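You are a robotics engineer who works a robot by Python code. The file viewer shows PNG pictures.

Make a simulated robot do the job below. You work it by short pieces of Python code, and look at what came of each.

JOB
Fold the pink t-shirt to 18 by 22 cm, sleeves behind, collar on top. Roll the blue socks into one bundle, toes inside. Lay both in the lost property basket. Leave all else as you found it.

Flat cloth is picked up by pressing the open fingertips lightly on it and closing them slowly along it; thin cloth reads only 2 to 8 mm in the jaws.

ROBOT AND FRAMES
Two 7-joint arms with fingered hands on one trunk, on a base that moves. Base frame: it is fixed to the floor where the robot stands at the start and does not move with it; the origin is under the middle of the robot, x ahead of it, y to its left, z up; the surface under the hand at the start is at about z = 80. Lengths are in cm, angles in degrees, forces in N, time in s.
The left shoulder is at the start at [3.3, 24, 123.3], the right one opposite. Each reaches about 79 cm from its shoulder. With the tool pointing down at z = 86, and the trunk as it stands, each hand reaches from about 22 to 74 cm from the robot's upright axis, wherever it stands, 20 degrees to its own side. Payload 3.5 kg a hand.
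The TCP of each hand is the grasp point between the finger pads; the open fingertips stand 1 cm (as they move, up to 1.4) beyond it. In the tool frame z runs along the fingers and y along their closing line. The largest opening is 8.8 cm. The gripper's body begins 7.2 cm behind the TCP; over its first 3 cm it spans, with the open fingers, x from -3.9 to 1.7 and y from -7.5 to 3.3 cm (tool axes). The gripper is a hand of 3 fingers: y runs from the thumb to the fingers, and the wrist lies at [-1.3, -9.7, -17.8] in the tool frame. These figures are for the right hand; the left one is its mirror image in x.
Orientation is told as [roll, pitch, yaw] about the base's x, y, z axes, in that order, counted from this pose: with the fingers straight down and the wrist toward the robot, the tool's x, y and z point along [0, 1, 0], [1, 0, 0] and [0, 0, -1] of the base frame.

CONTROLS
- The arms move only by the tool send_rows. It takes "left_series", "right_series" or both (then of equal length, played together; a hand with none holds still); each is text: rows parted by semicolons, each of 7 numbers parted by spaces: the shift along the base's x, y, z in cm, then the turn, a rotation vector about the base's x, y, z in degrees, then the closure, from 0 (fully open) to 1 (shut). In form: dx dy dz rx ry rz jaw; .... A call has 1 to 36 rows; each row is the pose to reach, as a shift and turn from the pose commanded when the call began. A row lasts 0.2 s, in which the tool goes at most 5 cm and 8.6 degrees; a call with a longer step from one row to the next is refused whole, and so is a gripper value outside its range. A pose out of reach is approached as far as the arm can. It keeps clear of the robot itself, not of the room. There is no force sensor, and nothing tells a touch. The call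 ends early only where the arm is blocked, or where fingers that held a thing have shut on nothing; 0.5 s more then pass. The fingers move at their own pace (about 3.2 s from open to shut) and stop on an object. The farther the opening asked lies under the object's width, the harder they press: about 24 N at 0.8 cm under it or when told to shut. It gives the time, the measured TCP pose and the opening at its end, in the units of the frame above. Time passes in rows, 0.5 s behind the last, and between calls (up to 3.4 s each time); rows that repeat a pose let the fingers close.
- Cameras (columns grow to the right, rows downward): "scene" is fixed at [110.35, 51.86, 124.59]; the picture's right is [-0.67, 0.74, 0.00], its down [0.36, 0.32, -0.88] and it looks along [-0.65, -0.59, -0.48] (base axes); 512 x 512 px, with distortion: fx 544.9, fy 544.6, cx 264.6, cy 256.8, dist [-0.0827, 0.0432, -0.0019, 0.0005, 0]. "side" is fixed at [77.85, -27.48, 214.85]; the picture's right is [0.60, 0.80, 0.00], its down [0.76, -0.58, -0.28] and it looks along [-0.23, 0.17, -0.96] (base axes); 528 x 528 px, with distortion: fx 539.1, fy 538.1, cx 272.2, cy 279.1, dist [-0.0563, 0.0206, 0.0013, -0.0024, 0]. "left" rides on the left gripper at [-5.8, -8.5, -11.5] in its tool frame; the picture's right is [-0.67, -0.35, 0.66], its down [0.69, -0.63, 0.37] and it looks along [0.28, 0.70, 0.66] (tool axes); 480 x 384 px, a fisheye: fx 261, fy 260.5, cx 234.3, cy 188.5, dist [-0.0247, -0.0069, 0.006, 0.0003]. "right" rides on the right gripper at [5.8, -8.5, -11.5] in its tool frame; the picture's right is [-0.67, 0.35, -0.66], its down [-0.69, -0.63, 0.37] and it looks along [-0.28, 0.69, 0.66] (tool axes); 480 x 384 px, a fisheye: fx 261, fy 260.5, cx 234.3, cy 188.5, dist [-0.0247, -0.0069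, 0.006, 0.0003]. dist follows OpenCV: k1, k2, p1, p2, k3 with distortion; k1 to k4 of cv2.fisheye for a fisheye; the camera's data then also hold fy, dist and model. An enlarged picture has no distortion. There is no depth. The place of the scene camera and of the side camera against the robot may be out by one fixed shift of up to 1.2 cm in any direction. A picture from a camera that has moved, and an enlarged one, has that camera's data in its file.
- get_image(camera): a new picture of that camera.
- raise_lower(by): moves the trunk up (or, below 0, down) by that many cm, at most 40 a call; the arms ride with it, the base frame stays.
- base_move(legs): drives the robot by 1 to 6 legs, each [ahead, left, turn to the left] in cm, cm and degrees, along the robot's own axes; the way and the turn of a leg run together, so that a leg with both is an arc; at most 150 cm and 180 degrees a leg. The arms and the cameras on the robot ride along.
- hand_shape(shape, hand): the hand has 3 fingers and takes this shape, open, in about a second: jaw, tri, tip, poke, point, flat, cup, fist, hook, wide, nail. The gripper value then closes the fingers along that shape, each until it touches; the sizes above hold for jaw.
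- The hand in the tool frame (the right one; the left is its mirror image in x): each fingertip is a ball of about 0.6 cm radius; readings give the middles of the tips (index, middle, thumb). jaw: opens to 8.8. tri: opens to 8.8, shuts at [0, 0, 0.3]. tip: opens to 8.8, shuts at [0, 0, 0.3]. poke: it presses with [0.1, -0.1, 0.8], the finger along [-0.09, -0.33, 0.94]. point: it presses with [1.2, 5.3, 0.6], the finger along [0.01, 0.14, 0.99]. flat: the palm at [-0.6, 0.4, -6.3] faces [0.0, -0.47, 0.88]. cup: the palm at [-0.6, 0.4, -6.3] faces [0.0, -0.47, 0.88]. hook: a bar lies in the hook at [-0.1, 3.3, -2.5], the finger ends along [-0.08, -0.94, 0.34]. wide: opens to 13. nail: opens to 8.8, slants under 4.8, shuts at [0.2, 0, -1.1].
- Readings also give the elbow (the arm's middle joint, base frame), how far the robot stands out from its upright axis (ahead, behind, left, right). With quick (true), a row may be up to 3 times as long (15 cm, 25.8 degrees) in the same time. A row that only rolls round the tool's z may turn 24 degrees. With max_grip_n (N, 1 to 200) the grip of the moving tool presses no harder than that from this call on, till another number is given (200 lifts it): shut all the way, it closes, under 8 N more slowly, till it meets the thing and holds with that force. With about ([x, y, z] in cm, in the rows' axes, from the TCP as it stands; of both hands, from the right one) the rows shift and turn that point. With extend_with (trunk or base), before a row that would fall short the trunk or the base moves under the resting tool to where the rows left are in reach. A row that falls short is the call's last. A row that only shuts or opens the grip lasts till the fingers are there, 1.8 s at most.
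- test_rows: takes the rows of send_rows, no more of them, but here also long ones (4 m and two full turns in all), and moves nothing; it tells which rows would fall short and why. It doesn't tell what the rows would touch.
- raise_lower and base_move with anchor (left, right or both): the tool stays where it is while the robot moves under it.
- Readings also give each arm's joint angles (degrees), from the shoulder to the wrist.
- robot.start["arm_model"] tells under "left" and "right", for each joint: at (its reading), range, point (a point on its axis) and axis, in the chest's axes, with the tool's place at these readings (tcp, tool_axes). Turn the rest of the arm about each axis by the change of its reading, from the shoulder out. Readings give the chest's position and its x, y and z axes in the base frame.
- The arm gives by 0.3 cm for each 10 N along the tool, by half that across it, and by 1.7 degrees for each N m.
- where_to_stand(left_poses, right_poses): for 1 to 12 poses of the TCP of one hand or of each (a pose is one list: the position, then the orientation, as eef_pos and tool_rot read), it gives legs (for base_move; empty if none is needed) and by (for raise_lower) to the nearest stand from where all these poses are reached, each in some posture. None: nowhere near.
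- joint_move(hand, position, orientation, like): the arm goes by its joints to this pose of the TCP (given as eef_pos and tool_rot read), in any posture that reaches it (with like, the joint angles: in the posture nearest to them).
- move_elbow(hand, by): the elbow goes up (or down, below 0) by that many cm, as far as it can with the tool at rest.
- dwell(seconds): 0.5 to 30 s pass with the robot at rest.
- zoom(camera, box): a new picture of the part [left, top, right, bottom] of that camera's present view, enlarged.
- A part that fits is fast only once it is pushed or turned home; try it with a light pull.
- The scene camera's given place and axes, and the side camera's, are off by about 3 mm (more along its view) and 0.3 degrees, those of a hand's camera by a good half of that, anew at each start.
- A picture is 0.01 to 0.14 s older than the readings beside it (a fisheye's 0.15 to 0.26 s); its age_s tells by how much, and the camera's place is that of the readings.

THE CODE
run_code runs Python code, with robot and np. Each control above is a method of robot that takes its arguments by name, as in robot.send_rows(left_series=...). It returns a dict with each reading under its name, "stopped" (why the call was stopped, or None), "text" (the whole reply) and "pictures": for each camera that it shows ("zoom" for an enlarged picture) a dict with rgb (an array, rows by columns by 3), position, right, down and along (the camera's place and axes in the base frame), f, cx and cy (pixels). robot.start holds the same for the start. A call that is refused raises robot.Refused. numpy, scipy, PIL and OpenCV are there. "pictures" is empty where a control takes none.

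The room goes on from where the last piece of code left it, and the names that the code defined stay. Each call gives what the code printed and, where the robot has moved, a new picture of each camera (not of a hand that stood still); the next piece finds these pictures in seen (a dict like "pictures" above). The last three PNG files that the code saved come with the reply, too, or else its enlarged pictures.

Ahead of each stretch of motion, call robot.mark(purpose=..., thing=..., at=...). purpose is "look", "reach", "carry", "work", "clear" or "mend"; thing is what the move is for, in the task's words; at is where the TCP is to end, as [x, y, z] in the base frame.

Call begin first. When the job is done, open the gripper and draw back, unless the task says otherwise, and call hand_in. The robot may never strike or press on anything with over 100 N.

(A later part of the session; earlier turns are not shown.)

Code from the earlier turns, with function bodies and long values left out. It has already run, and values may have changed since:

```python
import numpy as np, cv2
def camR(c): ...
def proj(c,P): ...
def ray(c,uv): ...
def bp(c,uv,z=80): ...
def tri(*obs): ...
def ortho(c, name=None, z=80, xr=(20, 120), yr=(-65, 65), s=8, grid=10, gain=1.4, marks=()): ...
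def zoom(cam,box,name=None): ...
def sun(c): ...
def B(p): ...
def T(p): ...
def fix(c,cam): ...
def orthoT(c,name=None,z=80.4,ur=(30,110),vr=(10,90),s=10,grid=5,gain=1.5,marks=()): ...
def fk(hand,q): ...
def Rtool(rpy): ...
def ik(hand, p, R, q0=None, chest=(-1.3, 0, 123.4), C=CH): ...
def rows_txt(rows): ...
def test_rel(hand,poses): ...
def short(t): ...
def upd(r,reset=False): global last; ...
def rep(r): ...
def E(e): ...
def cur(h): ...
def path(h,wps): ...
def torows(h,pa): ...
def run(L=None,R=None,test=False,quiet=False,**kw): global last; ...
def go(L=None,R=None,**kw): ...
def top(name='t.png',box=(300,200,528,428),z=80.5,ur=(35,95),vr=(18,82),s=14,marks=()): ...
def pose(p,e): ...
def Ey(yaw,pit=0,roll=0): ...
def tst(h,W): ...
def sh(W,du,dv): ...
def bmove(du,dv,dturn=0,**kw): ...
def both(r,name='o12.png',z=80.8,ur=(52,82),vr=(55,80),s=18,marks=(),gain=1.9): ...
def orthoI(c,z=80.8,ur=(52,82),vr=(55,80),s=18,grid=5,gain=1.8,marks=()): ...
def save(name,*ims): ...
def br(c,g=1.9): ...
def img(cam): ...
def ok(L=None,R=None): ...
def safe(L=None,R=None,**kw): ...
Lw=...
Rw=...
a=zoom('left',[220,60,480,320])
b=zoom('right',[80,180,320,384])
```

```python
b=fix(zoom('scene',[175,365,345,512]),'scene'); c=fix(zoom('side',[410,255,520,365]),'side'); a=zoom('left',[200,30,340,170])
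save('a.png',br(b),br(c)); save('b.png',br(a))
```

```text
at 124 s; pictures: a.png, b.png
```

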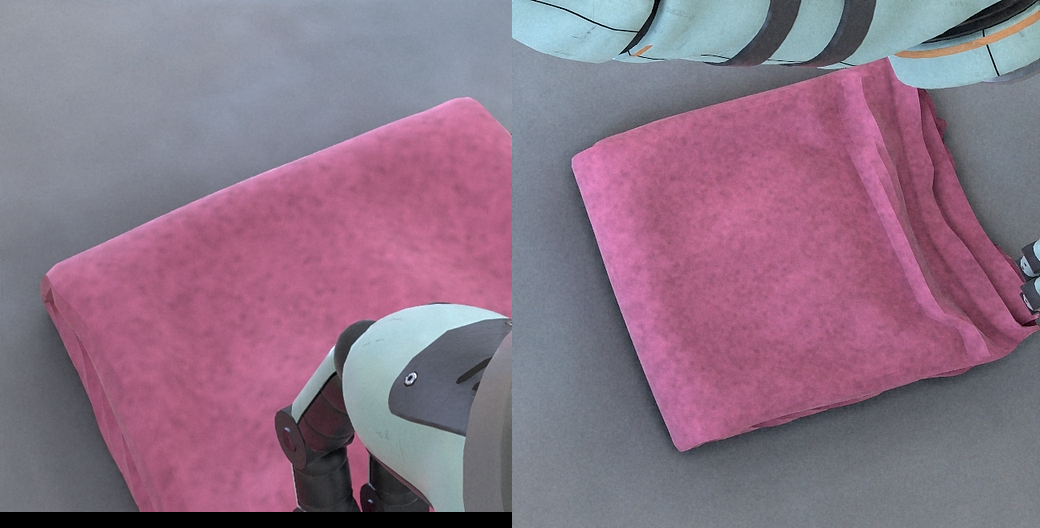

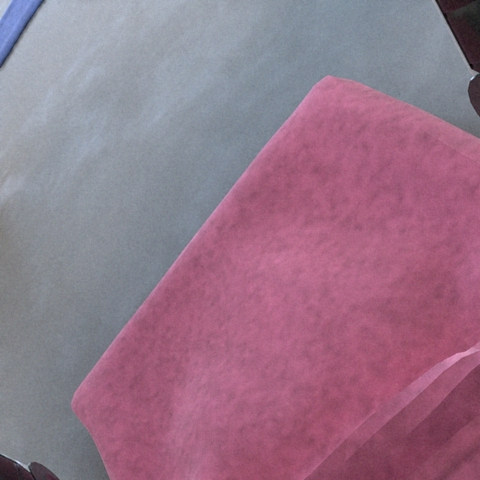

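```python
for nm,cc,p in (('scene',b,(255,173)),('side',c,(112,305)),('left',a,(200,232))):
    print(nm,[T(bp(cc,p,z)).round(2).tolist() for z in (80,81,82,83)])
print(T(tri((b,(47,275)),(c,(172,450)),(a,(72,403)))[0]),T(tri((b,(468,97)),(c,(60,160)),(a,(328,76)))[0]))
```

```text
scene [[65.2, 48.09, 80.0], [65.64, 48.99, 81.0], [66.09, 49.89, 82.0], [66.54, 50.79, 83.0]]
side [[66.47, 51.06, 80.0], [66.59, 50.71, 81.0], [66.71, 50.35, 82.0], [66.83, 49.99, 83.0]]
left [[65.95, 47.0, 80.0], [65.91, 48.6, 81.0], [65.88, 50.2, 82.0], [65.84, 51.79, 83.0]]
[74.98029006 50.85011162 81.89994161] [58.11015448 50.61223988 82.51556928]
at 124 s; pictures: none, as the robot has not moved
```

```python
robot.mark(purpose='reach',thing='pink t-shirt',at=B([66.3,51.5,82.1]).round(1).tolist())
r=bmove(0,-16)
Lw=[(9,(60,68,97),(0,0,-30),0.58)]
Rw=[(6,(66.3,50.5,86.5),Ey(89,0,25),0.52),(3,(66.3,51.2,83.6),None,None)]
r=safe(Lw,Rw)
b=zoom('right',[110,120,350,360]); c=zoom('scene',[130,300,342,512]); save('a.png',br(b),br(c)); tp=top(z=82,ur=(45,82),vr=(35,78),s=16)
```

```text
t 126.4 stopped None
  left [72.43 54.77 89.03] [  4.   -0.4 -85.8] open 3.04 elbow [ 46.  77. 108.] q [ 69.  58. -55.  78. 131. -77. -40.] tips [[-0.47, 2.13, 0.3], [0.93, 2.08, 0.33], [-0.02, -2.22, 0.22]]
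  right [60.01 54.86 88.98] [-0.1 -0.1 88.1] open 3.07 elbow [ 52.  19. 116.] q [107.  12. -96.  71. 123. -39.  -7.] tips [[0.44, 2.09, 0.32], [-0.9, 2.26, 0.26], [0.02, -2.21, 0.24]]
  base [14.5 34.1] 0.0 chest [ 17.3  34.6 113.2] [-21.0, 24.5]
t 129.3 stopped None
  left [59.98 68.03 97.01] [ -0.1   0.1 -29.9] open 3.67 elbow [ 27.  87. 122.] q [ 57. 106. -53. 123. 109. -46.  18.] tips [[-0.45, 2.41, 0.34], [0.94, 2.52, 0.34], [0.06, -2.49, 0.17]]
  right [66.29 51.12 83.66] [  0.5 -25.   88.8] open 4.13 elbow [ 50.  12. 101.] q [ 74.  16. -69.  62. 129. -39. -51.] tips [[0.55, 2.71, 0.36], [-0.95, 2.71, 0.33], [-0.03, -2.68, 0.24]]
  base [14.5 34.1] 0.0 chest [ 17.2  34.7 113.2] [-21.0, 24.5]
at 129 s; pictures: scene, right, left, side, a.png, t.png
```

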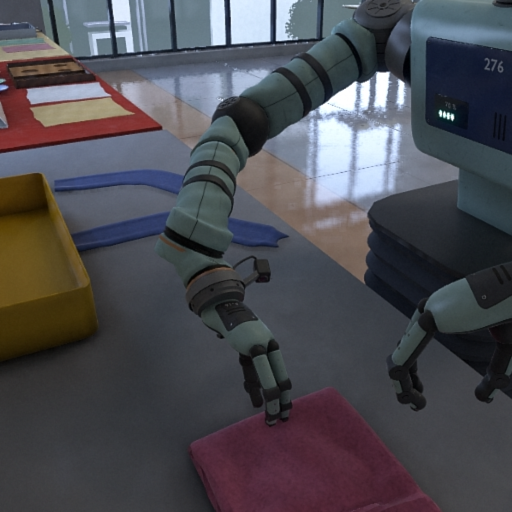

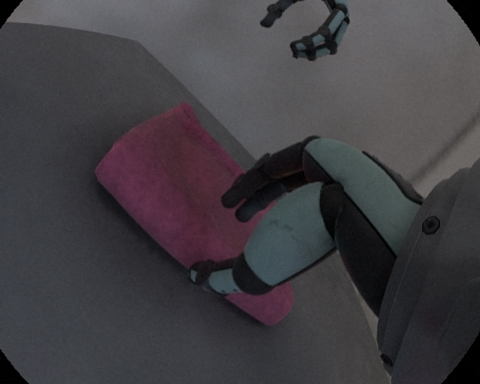

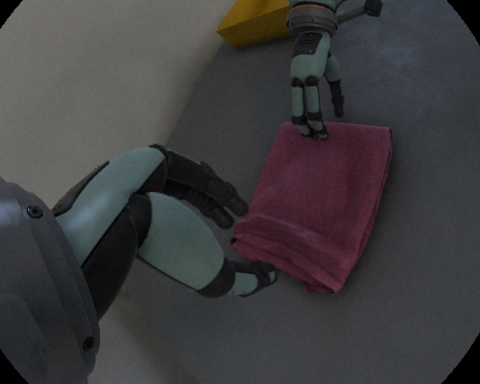

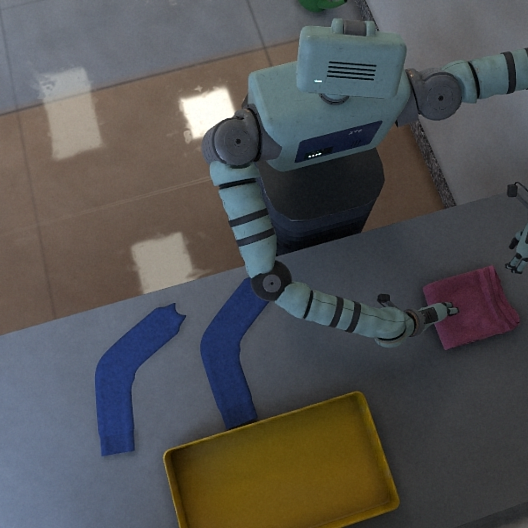

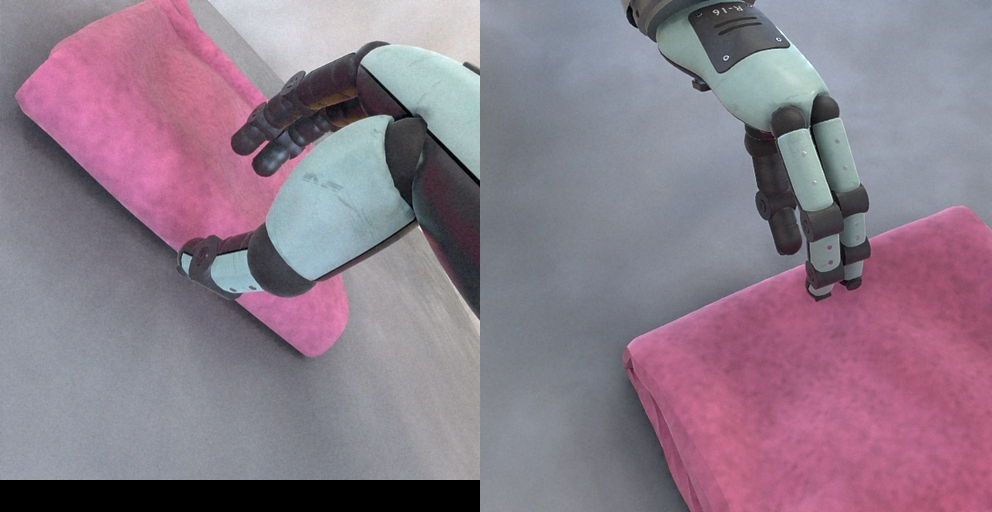

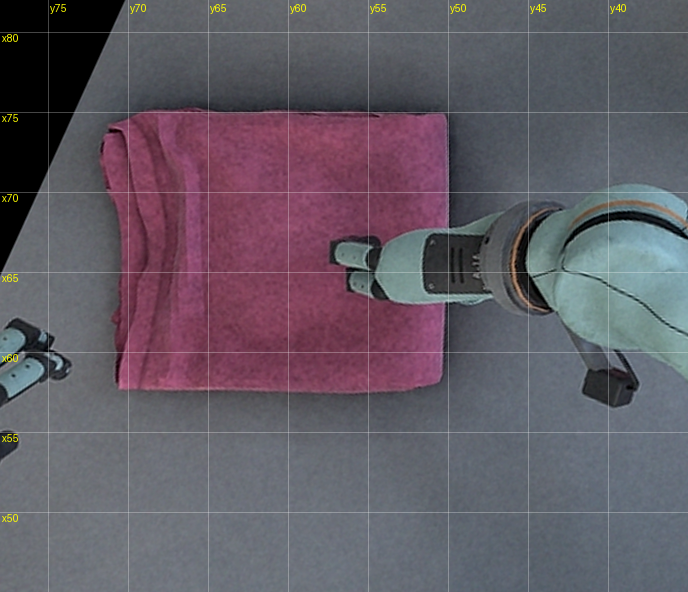

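```python
robot.mark(purpose='work',thing='pink t-shirt',at=B([66.3,53.3,81.6]).round(1).tolist())
r=safe(None,[(2,(66.3,51.9,82.05),None,None),(3,(66.3,52.9,81.9),Ey(89,0,27),0.62),(5,(66.3,53.5,81.5),Ey(89,0,28),1.0),(3,None,None,None),(3,(66.3,54.0,84.5),Ey(89,0,22),None)],max_grip_n=12)
b=zoom('right',[110,120,350,360]); c=zoom('scene',[130,300,342,512]); save('a.png',br(b),br(c)); d=zoom('left',[230,60,410,300]); save('b.png',br(d))
```

```text
t 133.0 stopped None
  left [59.97 68.04 97.  ] [ -0.1   0.1 -29.9] open 3.67 elbow [ 27.  87. 122.] q [ 57. 106. -53. 123. 109. -46.  18.] tips [[-0.45, 2.41, 0.34], [0.94, 2.52, 0.34], [0.06, -2.49, 0.17]]
  right [66.28 53.95 84.57] [  0.5 -22.1  89. ] open 0.57 elbow [ 51.  15. 103.] q [ 79.  12. -72.  57. 129. -40. -47.] tips [[0.6, 0.82, 0.32], [-1.0, 0.77, 0.23], [0.11, -0.41, 0.0]]
  base [14.5 34.1] 0.0 chest [ 17.2  34.7 113.2] [-21.0, 24.5]
at 134 s; pictures: scene, right, side, a.png, b.png
```

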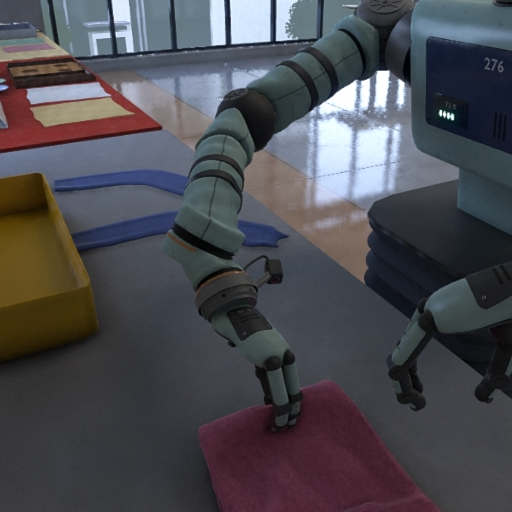

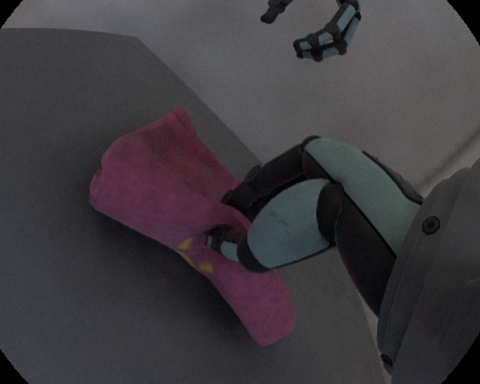

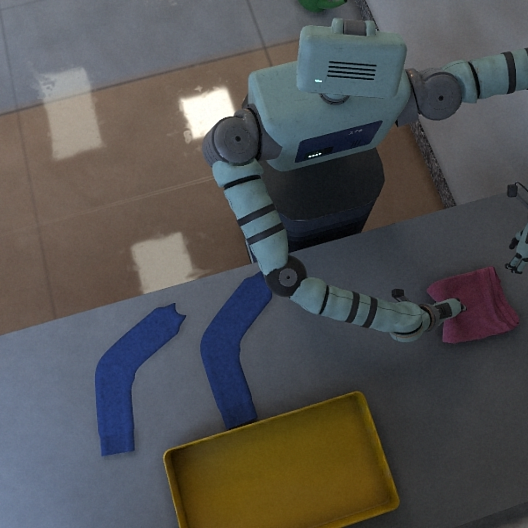

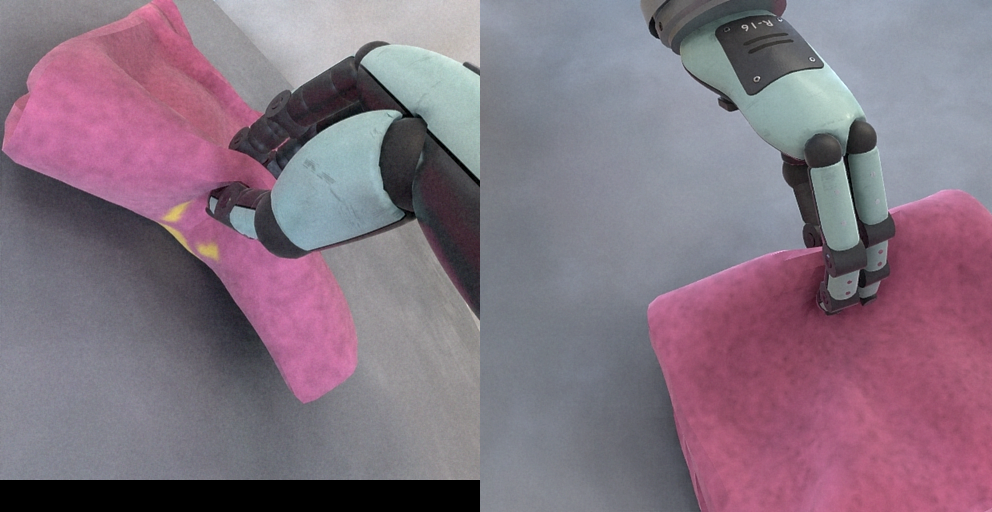

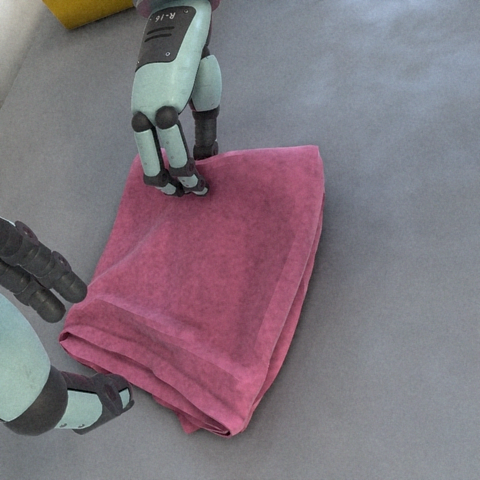

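```python
robot.mark(purpose='work',thing='pink t-shirt',at=B([63,24,103.5]).round(1).tolist())
r=safe(None,[(6,(66,56,95),Ey(89,0,10),None),(6,(65,53,103.5),Ey(89,0,0),None),(14,(63,24,103.5),Ey(89,0,-5),None),(2,None,None,None)])
b=zoom('right',[60,130,340,384]); c=zoom('scene',[120,90,400,370]); save('a.png',br(b),br(c)); d=zoom('left',[260,0,480,200]); save('b.png',br(d))
```

```text
t 139.3 stopped None
  left [60.   67.99 97.01] [ -0.1   0.1 -30. ] open 3.67 elbow [ 27.  87. 122.] q [ 57. 107. -53. 123. 109. -45.  18.] tips [[-0.45, 2.41, 0.34], [0.94, 2.52, 0.34], [0.06, -2.49, 0.17]]
  right [ 63.04  23.89 103.62] [-0.2  5.  89.1] open 0.55 elbow [ 46.  -7. 123.] q [105.  66. -82. 101. 144. -71. -18.] tips [[0.51, 0.79, 0.27], [-0.9, 0.69, 0.18], [0.11, -0.41, 0.0]]
  base [14.5 34.1] 0.0 chest [ 17.2  34.6 113.1] [-21.0, 24.5]
at 140 s; pictures: scene, right, side, a.png, b.png
```

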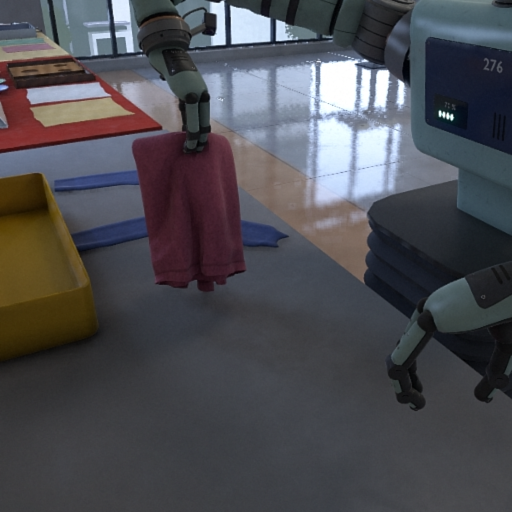

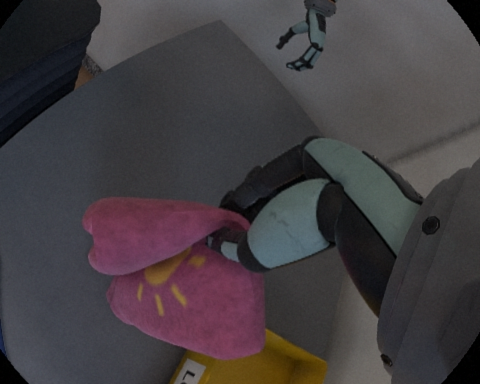

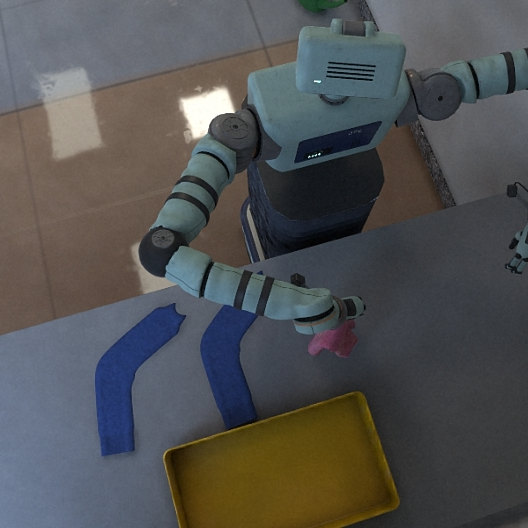

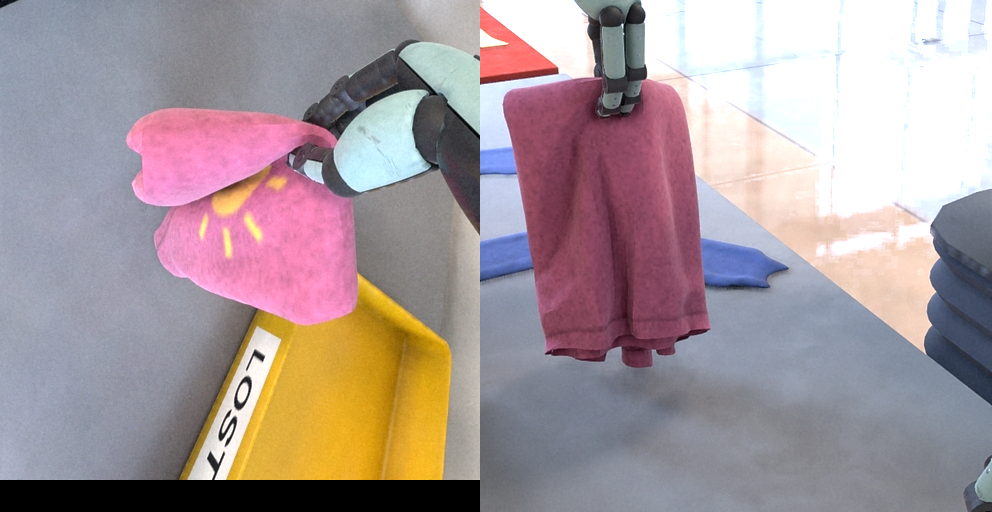

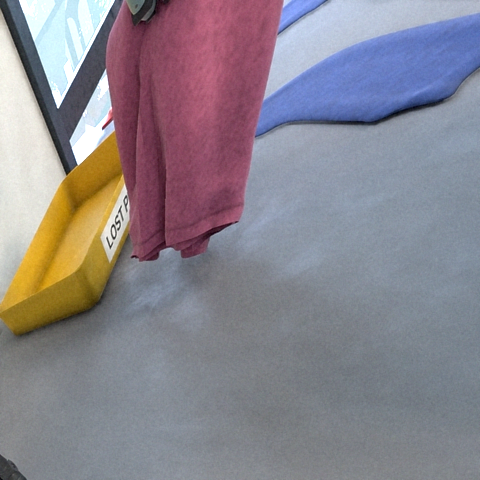

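```python
e=fix(zoom('side',[290,290,380,380]),'side'); fc=fix(c,'scene'); save('a.png',br(e),br(b))
for nm,o in [('low tip',((fc,(157,366)),(d,(190,257)))),('near corner',((fc,(229,329)),(d,(240,222)))),('far corner',((fc,(66,352)),(d,(132,257))))]:
    P,er=tri(*o); print(nm,T(P).round(2),er)
print(T(tri((fc,(25,95)),(b,(330,320)))[0]),T(tri((fc,(195,88)),(b,(130,130)))[0]))
```

```text
low tip [62.89 26.65 82.9 ] [0.5, 0.5]
near corner [57.49 28.51 85.74] [0.53, 0.53]
far corner [69.93 26.56 86.24] [0.39, 0.39]
[ 68.50199911  18.19611056 103.42788356] [ 56.10098201  19.84683453 102.87394552]
at 141 s; pictures: a.png
```

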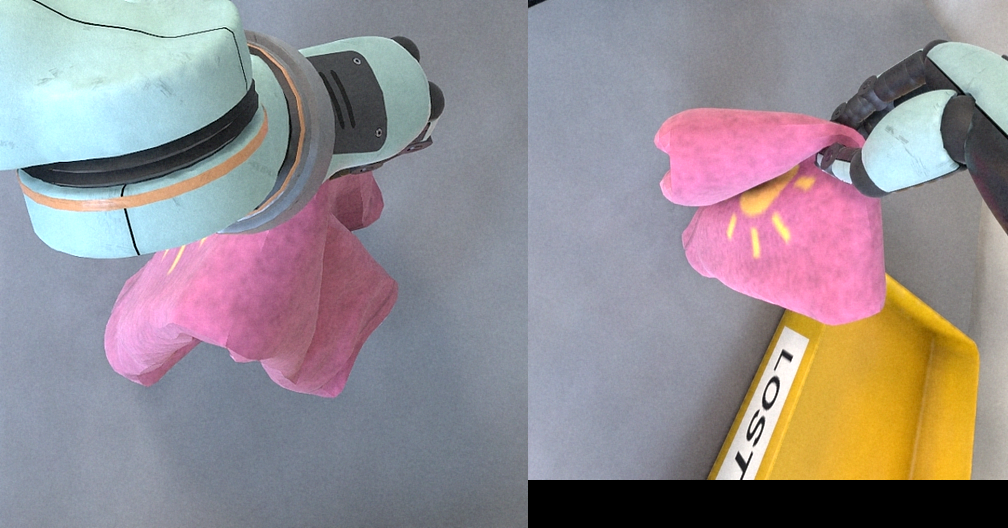

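```python
robot.mark(purpose='work',thing='pink t-shirt',at=B([62,48,82.8]).round(1).tolist())
Rw=[(4,(62.8,29,99.5),Ey(89,0,-12),None),(5,(62.5,37,94.5),Ey(89,0,-20),None),(5,(62.2,44,88),Ey(89,0,-27),None),(4,(62,48,83.2),Ey(89,0,-30),None)]
r=safe(None,Rw)
tp=top(z=82,ur=(45,82),vr=(18,60),s=16); b=zoom('right',[40,130,340,384]); c=zoom('scene',[120,200,400,480]); save('a.png',br(b),br(c));
```

```text
t 144.9 stopped None
  left [59.98 68.06 97.  ] [ -0.1   0.1 -29.9] open 3.67 elbow [ 27.  87. 122.] q [ 57. 106. -53. 123. 108. -46.  18.] tips [[-0.45, 2.41, 0.34], [0.94, 2.52, 0.34], [0.06, -2.49, 0.17]]
  right [61.95 47.94 83.29] [-0.4 29.9 89. ] open 0.55 elbow [ 50.  24. 113.] q [104.   0. -98.  51. 128. -74.  -1.] tips [[0.51, 0.79, 0.27], [-0.88, 0.64, 0.26], [0.11, -0.41, 0.0]]
  base [14.5 34.1] 0.0 chest [ 17.2  34.8 113.3] [-21.0, 24.5]
at 146 s; pictures: scene, right, side, t.png, a.png
```

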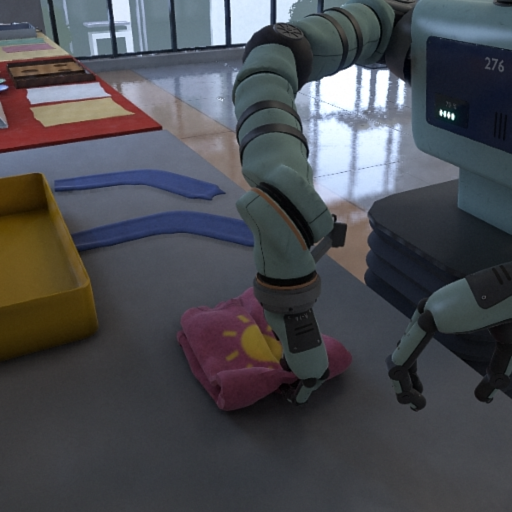

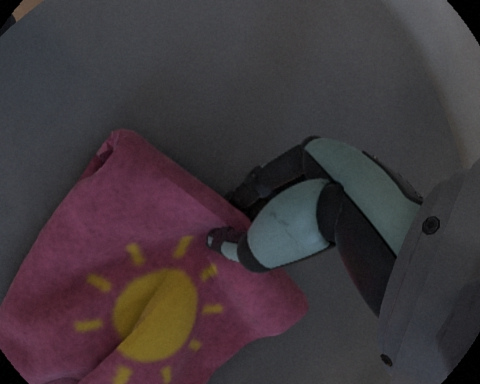

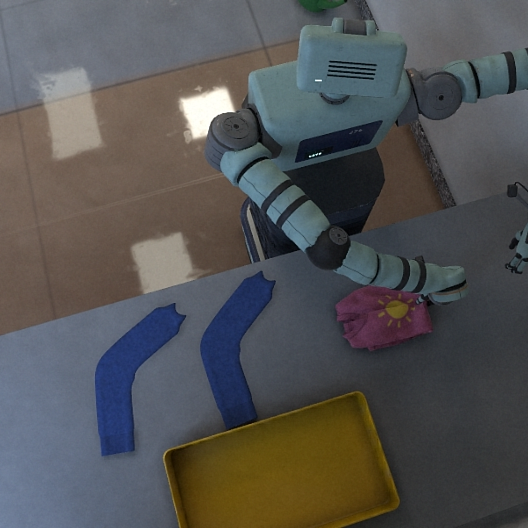

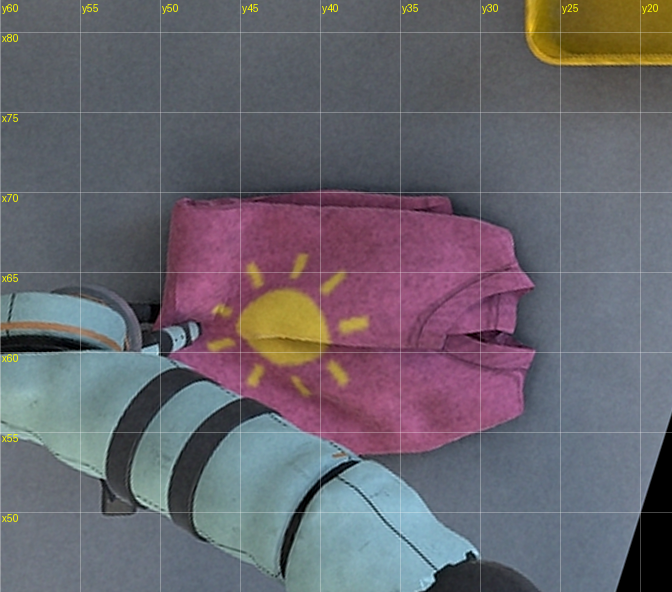

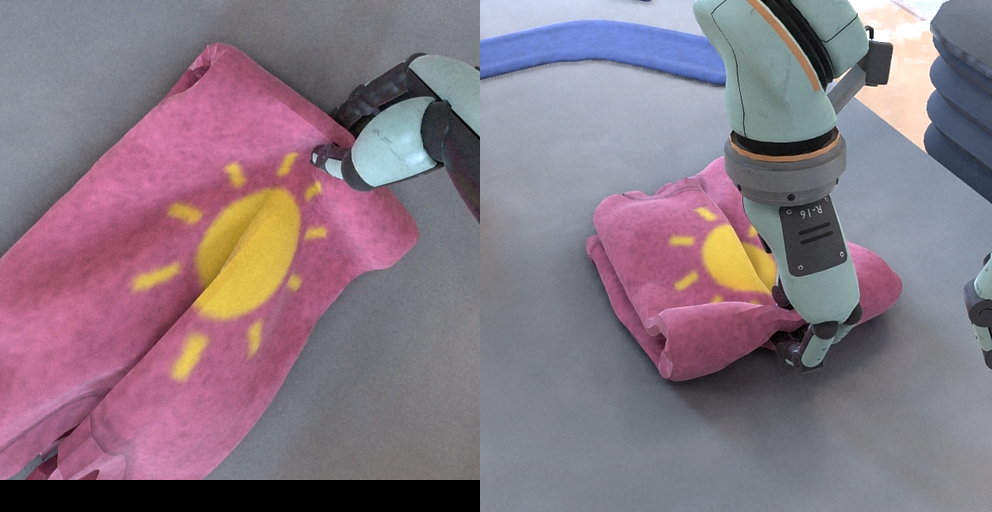

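```python
robot.mark(purpose='clear',thing='pink t-shirt',at=B([52,36,94]).round(1).tolist())
Rw=[(2,(62,48.3,82.0),Ey(89,0,-26),None),(5,(62,49.6,82.4),Ey(89,0,-20),0.5),(3,(61.7,51.5,85.5),Ey(89,0,-12),None),(3,(59,48,91),Ey(75,0,0),None),(8,(50,27,93),(0,0,20),0.55)]
r=safe(None,Rw)
tp=top(box=(310,250,460,400),z=82,ur=(45,82),vr=(18,60),s=18); b=zoom('right',[0,20,300,320]); c=zoom('scene',[150,250,390,450]); save('a.png',br(b),br(c)); d=zoom('left',[230,0,400,170]); save('b.png',br(d))
```

```text
right hand would fall short: row 21 (row 21: joint 4 at its end (1 is at the shoulder); short by 2.4 cm and 4.0 degrees; the last pose is in reach with the trunk moved by 5.0 cm; with extend_with the robot looks for a place from which the rows are in reach)
NOT RUN
at 148 s; pictures: scene, side, t.png, a.png, b.png
```

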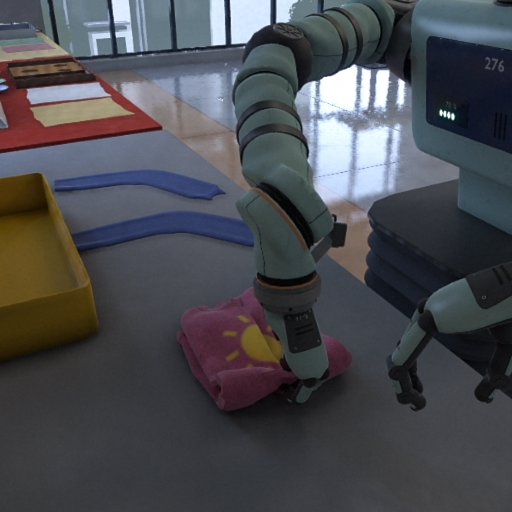

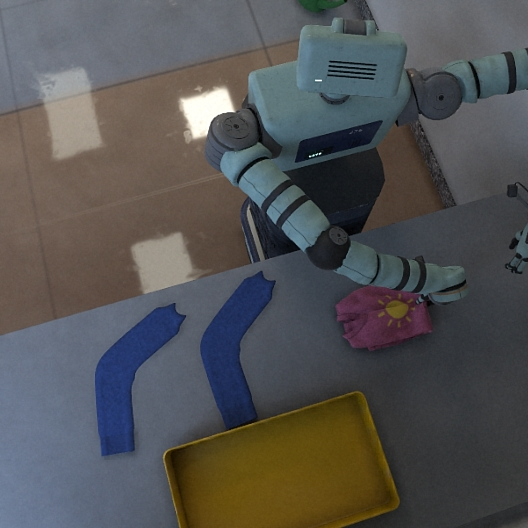

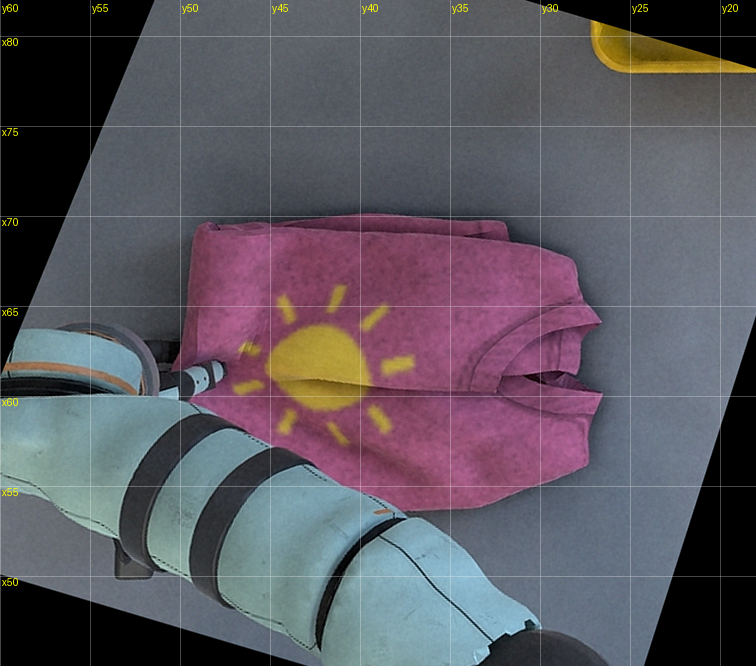

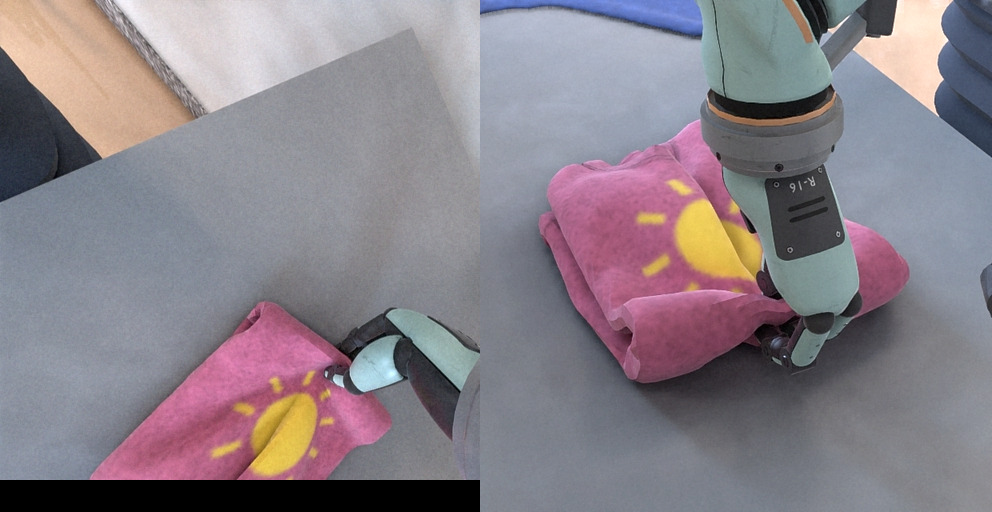

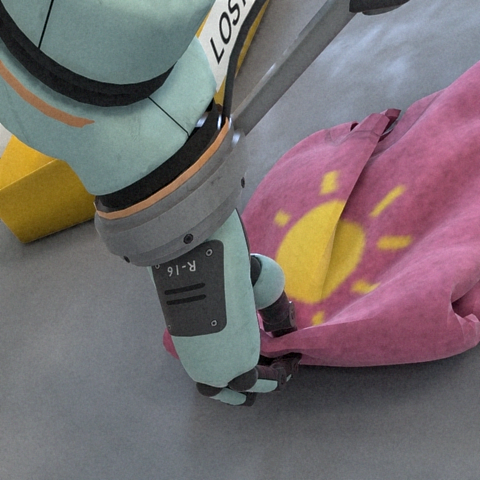

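```python
robot.mark(purpose='clear',thing='pink t-shirt',at=B([55,22,91]).round(1).tolist())
Rw=[(2,(62,48.3,82.0),Ey(89,0,-26),None),(5,(62,49.6,82.4),Ey(89,0,-20),0.5),(3,(61.7,51.5,85.5),Ey(89,0,-12),None),(3,(60,47,90.5),Ey(85,0,0),None),(8,(56,21,91),(0,0,70),0.55)]
r=safe(None,Rw)
tp=top(box=(310,250,460,400),z=82,ur=(45,82),vr=(18,60),s=18); b=zoom('right',[100,60,400,360]); c=zoom('scene',[150,250,390,450]); save('a.png',br(b),br(c)); d=zoom('left',[230,0,400,170]); save('b.png',br(d))
```

```text
t 153.5 stopped None
  left [60.   67.98 97.01] [ -0.1   0.1 -30. ] open 3.67 elbow [ 27.  87. 121.] q [ 57. 107. -53. 123. 110. -46.  18.] tips [[-0.45, 2.41, 0.34], [0.94, 2.52, 0.34], [0.06, -2.49, 0.17]]
  right [55.97 20.89 91.02] [-0.1  0.1 70.1] open 3.93 elbow [ 42. -11. 122.] q [ 105.   77. -107.  128.   99.  -30.    6.] tips [[0.56, 2.55, 0.44], [-0.92, 2.57, 0.28], [-0.03, -2.82, 0.32]]
  base [14.5 34.1] 0.0 chest [ 17.3  34.5 112.9] [-21.0, 24.5]
at 154 s; pictures: scene, right, side, t.png, a.png, b.png
```

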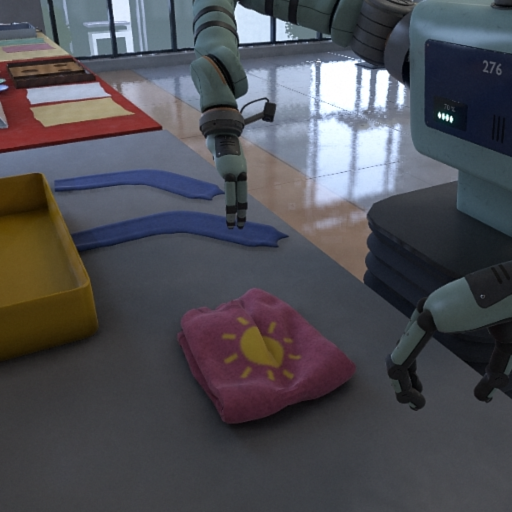

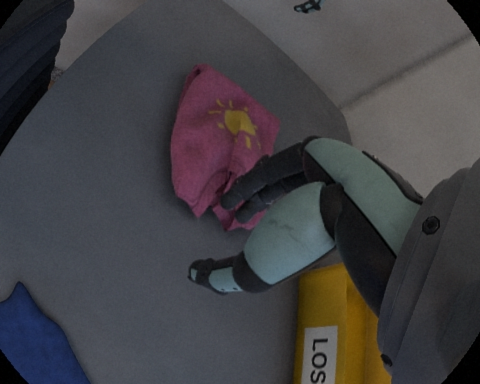

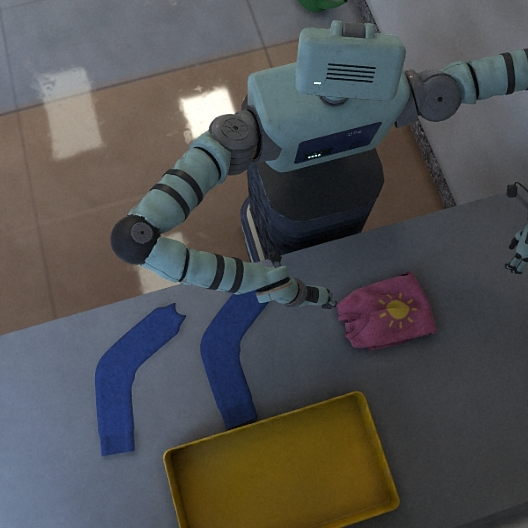

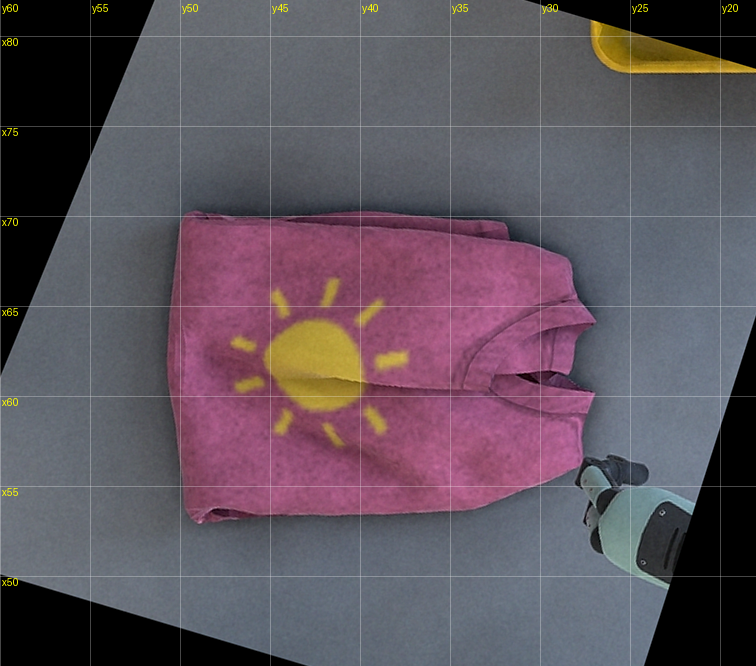

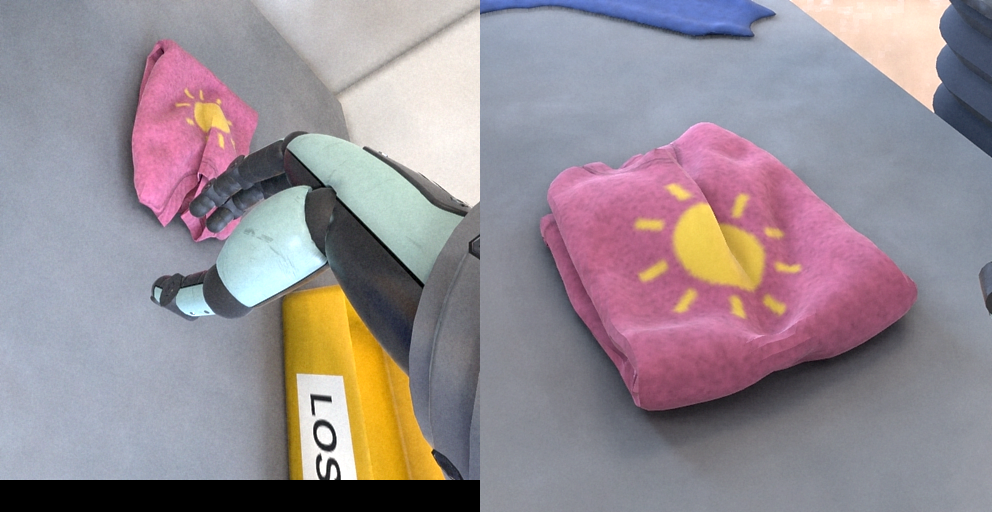

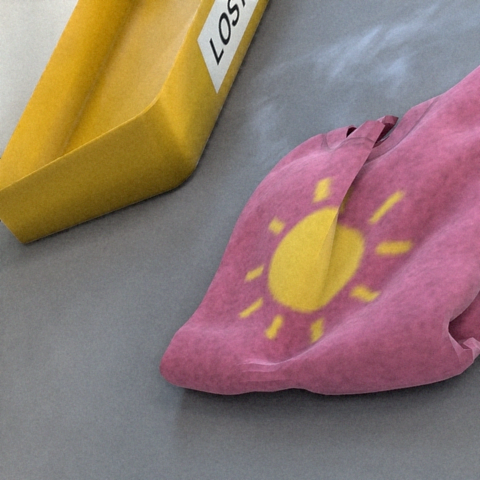

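```python
sdz=fix(zoom('side',[325,260,450,385]),'side'); scz=fix(c,'scene'); e=zoom('right',[160,130,280,250])
def yel(cc):
    im=cc['rgb'].astype(int); m=((im[...,1]-im[...,2])>25)&(im[...,0]>60)
    n,lab,st,cen=cv2.connectedComponentsWithStats(m.astype(np.uint8)); return [(cen[i].round(0).tolist(),int(st[i,4])) for i in range(1,n) if st[i,4]>25]
A=yel(sdz);Bq=yel(scz)
for p,s in A:
    best=min(((tri((sdz,p),(scz,q)),q) for q,_ in Bq),key=lambda t:t[0][1][0]+0.15*abs(t[0][0][2]-83))
    print(p,s,T(best[0][0]).round(1),best[0][1])
save('a.png',br(e,2.4),br(sdz))
```

```text
[315.0, 151.0] 158 [58.6 44.1 82.6] [0.08, 0.08]
[270.0, 153.0] 113 [58.  41.3 83. ] [0.1, 0.1]
[357.0, 175.0] 191 [60.6 46.1 82.2] [0.12, 0.12]
[238.0, 176.0] 213 [58.9 38.8 83.6] [0.09, 0.09]
[305.0, 208.0] 5477 [61.9 41.9 83.6] [0.05, 0.05]
[375.0, 207.0] 159 [62.9 46.2 83.1] [0.11, 0.11]
[243.0, 232.0] 310 [62.4 37.5 85. ] [0.14, 0.14]
[357.0, 252.0] 196 [65.2 44.3 82.8] [0.14, 0.14]
[277.0, 267.0] 209 [64.9 38.9 84.4] [0.12, 0.12]
[317.0, 274.0] 208 [65.8 41.4 83.1] [0.13, 0.13]
at 154 s; pictures: a.png
```

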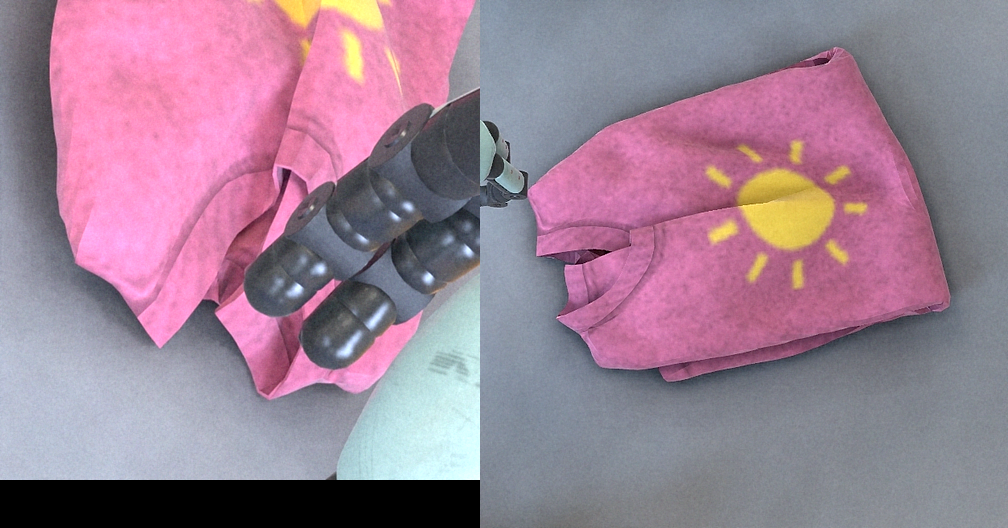

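```python
robot.mark(purpose='mend',thing='pink t-shirt',at=B([67.9,31,81.9]).round(1).tolist())
Lw=[(10,(66.0,33,89),Ey(-80,0,0),0.85),(3,(65.9,30.8,85.5),None,None),(3,(66.1,30.8,81.8),None,None),(1,None,None,None),(6,(68.0,31.3,81.8),None,None)]
Rw=[(10,(56.9,30.0,88),Ey(80,0,0),0.85),(3,(56.9,30.6,85.0),None,None),(3,(56.9,30.6,81.7),None,None),(1,None,None,None),(6,(55.0,31.1,81.7),None,None)]
r=safe(Lw,Rw)
tp=top(box=(310,250,460,400),z=82,ur=(45,82),vr=(18,60),s=18); b=zoom('right',[120,100,404,384]); d=zoom('left',[200,100,480,384]); save('a.png',br(b),br(d))
```

```text
Traceback (most recent call last):
  File "code75", line 5, in <module>
    r=safe(Lw,Rw)
  File "code60", line 11, in safe
    if ok(L,R): return go(L,R,**kw)
                       ~~^^^^^^^^^^
  File "code13", line 35, in go
    return run(None if L is None else path('left',L),None if R is None else path('right',R),**kw)
  File "code13", line 26, in run
    r=robot.send_rows(**args,**kw)
Refused: row 1 steps farther than a row can; nothing moved
at 154 s; pictures: scene, side
```

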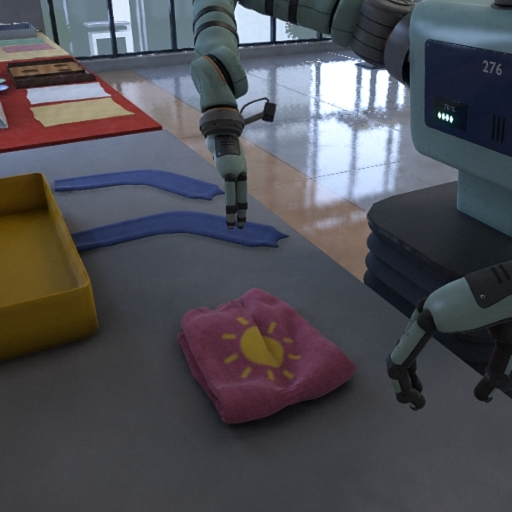

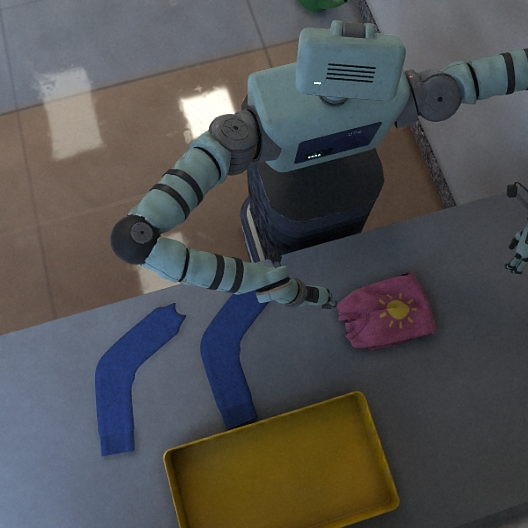

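```python
robot.mark(purpose='mend',thing='pink t-shirt',at=B([67.9,31,81.9]).round(1).tolist())
Lw=[(14,(66.0,33,89),Ey(-80,0,0),0.85),(3,(65.9,30.8,85.5),None,None),(3,(66.1,30.8,81.8),None,None),(1,None,None,None),(6,(68.0,31.3,81.8),None,None)]
Rw=[(14,(56.9,30.0,88),Ey(80,0,0),0.85),(3,(56.9,30.6,85.0),None,None),(3,(56.9,30.6,81.7),None,None),(1,None,None,None),(6,(55.0,31.1,81.7),None,None)]
r=safe(Lw,Rw)
tp=top(box=(310,250,460,400),z=82,ur=(45,82),vr=(18,60),s=18); b=zoom('right',[120,100,404,384]); d=zoom('left',[200,100,480,384]); save('a.png',br(b),br(d))
```

```text
t 160.1 stopped None
  left [68.04 31.29 81.74] [ -0.2   0.1 -80.1] open 0.96 elbow [ 50.  64. 102.] q [ 71.  29. -63.  77. 100. -62. -10.] tips [[-0.49, 0.94, 0.26], [0.86, 0.99, 0.3], [0.03, -0.94, 0.3]]
  right [54.98 31.07 81.7 ] [ 0.1 -0.2 79.8] open 1.43 elbow [ 50.  -3. 114.] q [  91.   52. -103.  116.   75.  -28.   21.] tips [[0.52, 1.2, 0.32], [-0.95, 1.31, 0.25], [0.04, -1.34, 0.14]]
  base [14.5 34.1] 0.0 chest [ 17.3  34.4 113.2] [-21.0, 24.5]
at 160 s; pictures: scene, right, left, side, t.png, a.png
```

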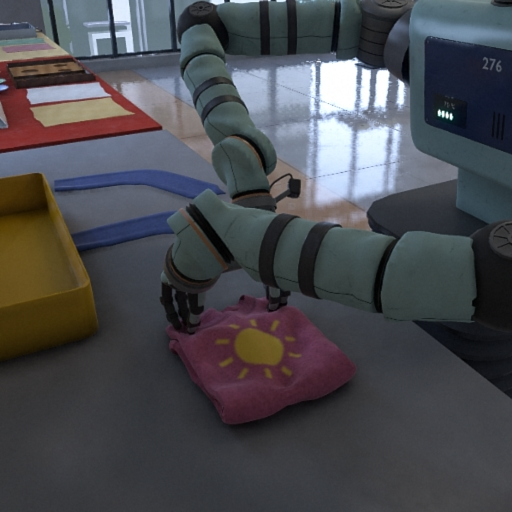

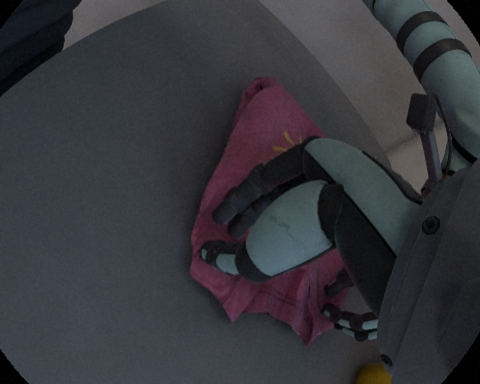

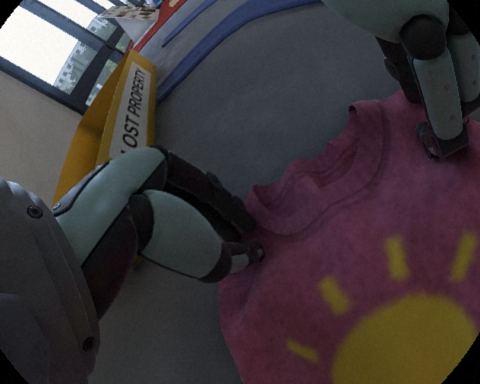

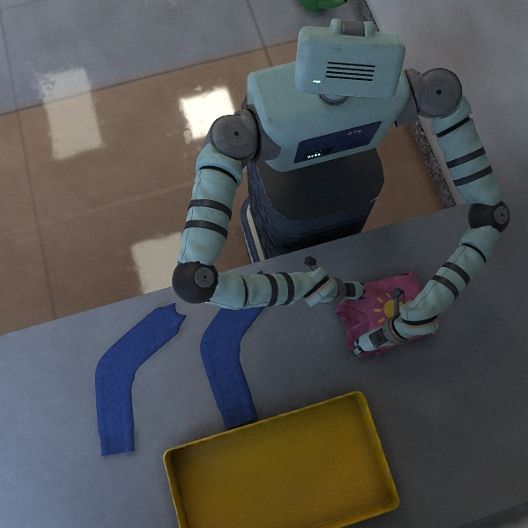

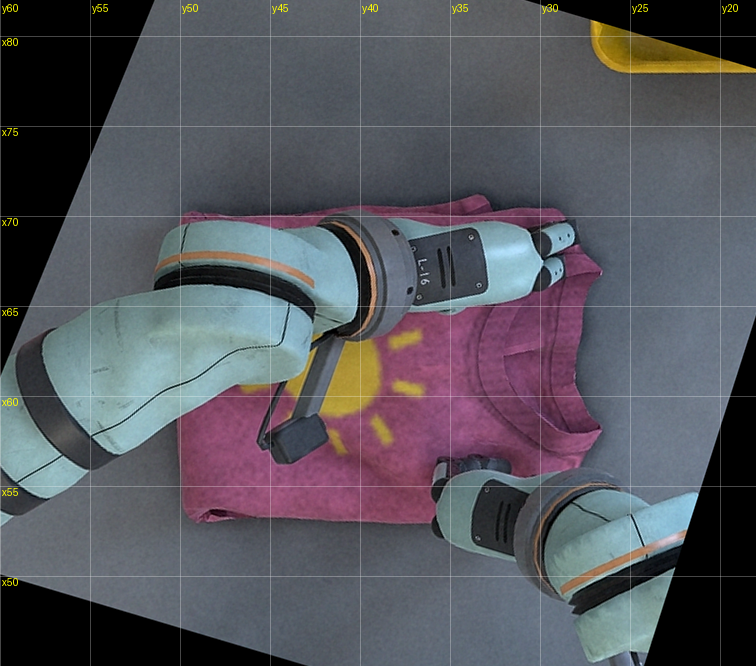

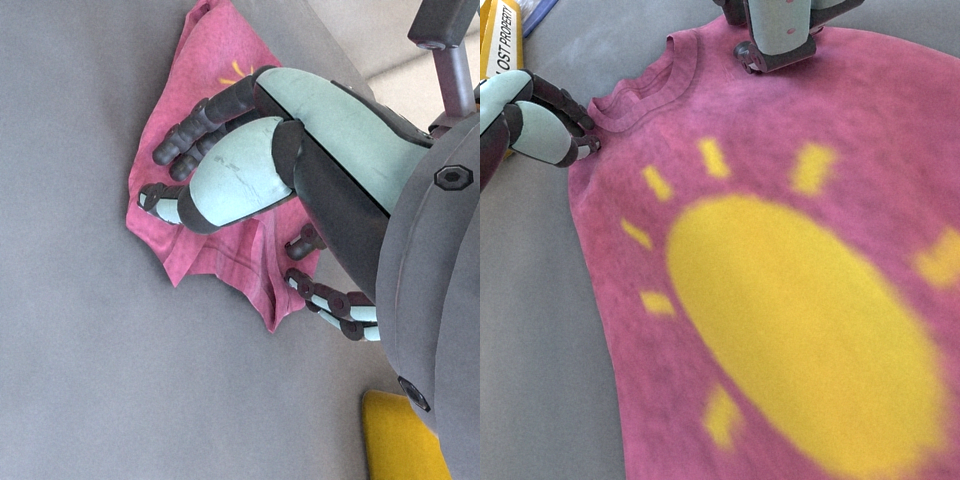

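```python
robot.mark(purpose='work',thing='pink t-shirt',at=B([68.2,33.6,82]).round(1).tolist())
Lw=[(6,(68.2,33.7,82.1),None,None),(3,(68.2,33.7,87),None,None),(9,(64,56,94),Ey(-50,0,0),None)]
Rw=[(6,(54.7,33.5,82.0),None,None),(3,(54.7,33.5,87),None,None),(9,(56,17,94),Ey(60,0,0),None)]
r=safe(Lw,Rw)
tp=top(box=(310,250,460,400),z=82,ur=(45,82),vr=(18,60),s=18); b=zoom('right',[100,60,340,300]); c=zoom('scene',[150,250,390,450]); save('a.png',br(b),br(c)); d=zoom('left',[230,30,450,250]); save('b.png',br(d))
```

```text
t 165.1 stopped None
  left [64.   56.04 94.04] [  0.2   0.4 -49.9] open 1.38 elbow [ 38.  84. 113.] q [ 64.  80. -53. 116. 104. -60.  17.] tips [[-0.44, 1.3, 0.3], [0.87, 1.2, 0.31], [0.08, -1.25, 0.21]]
  right [55.95 16.9  94.09] [-0.2 -0.2 59.9] open 1.43 elbow [ 37. -14. 123.] q [ 103.   87. -103.  132.   98.  -35.   14.] tips [[0.52, 1.2, 0.32], [-0.95, 1.31, 0.25], [0.04, -1.34, 0.14]]
  base [14.5 34.1] 0.0 chest [ 17.2  34.5 113.3] [-21.0, 24.5]
at 165 s; pictures: scene, right, left, side, t.png, a.png, b.png
```

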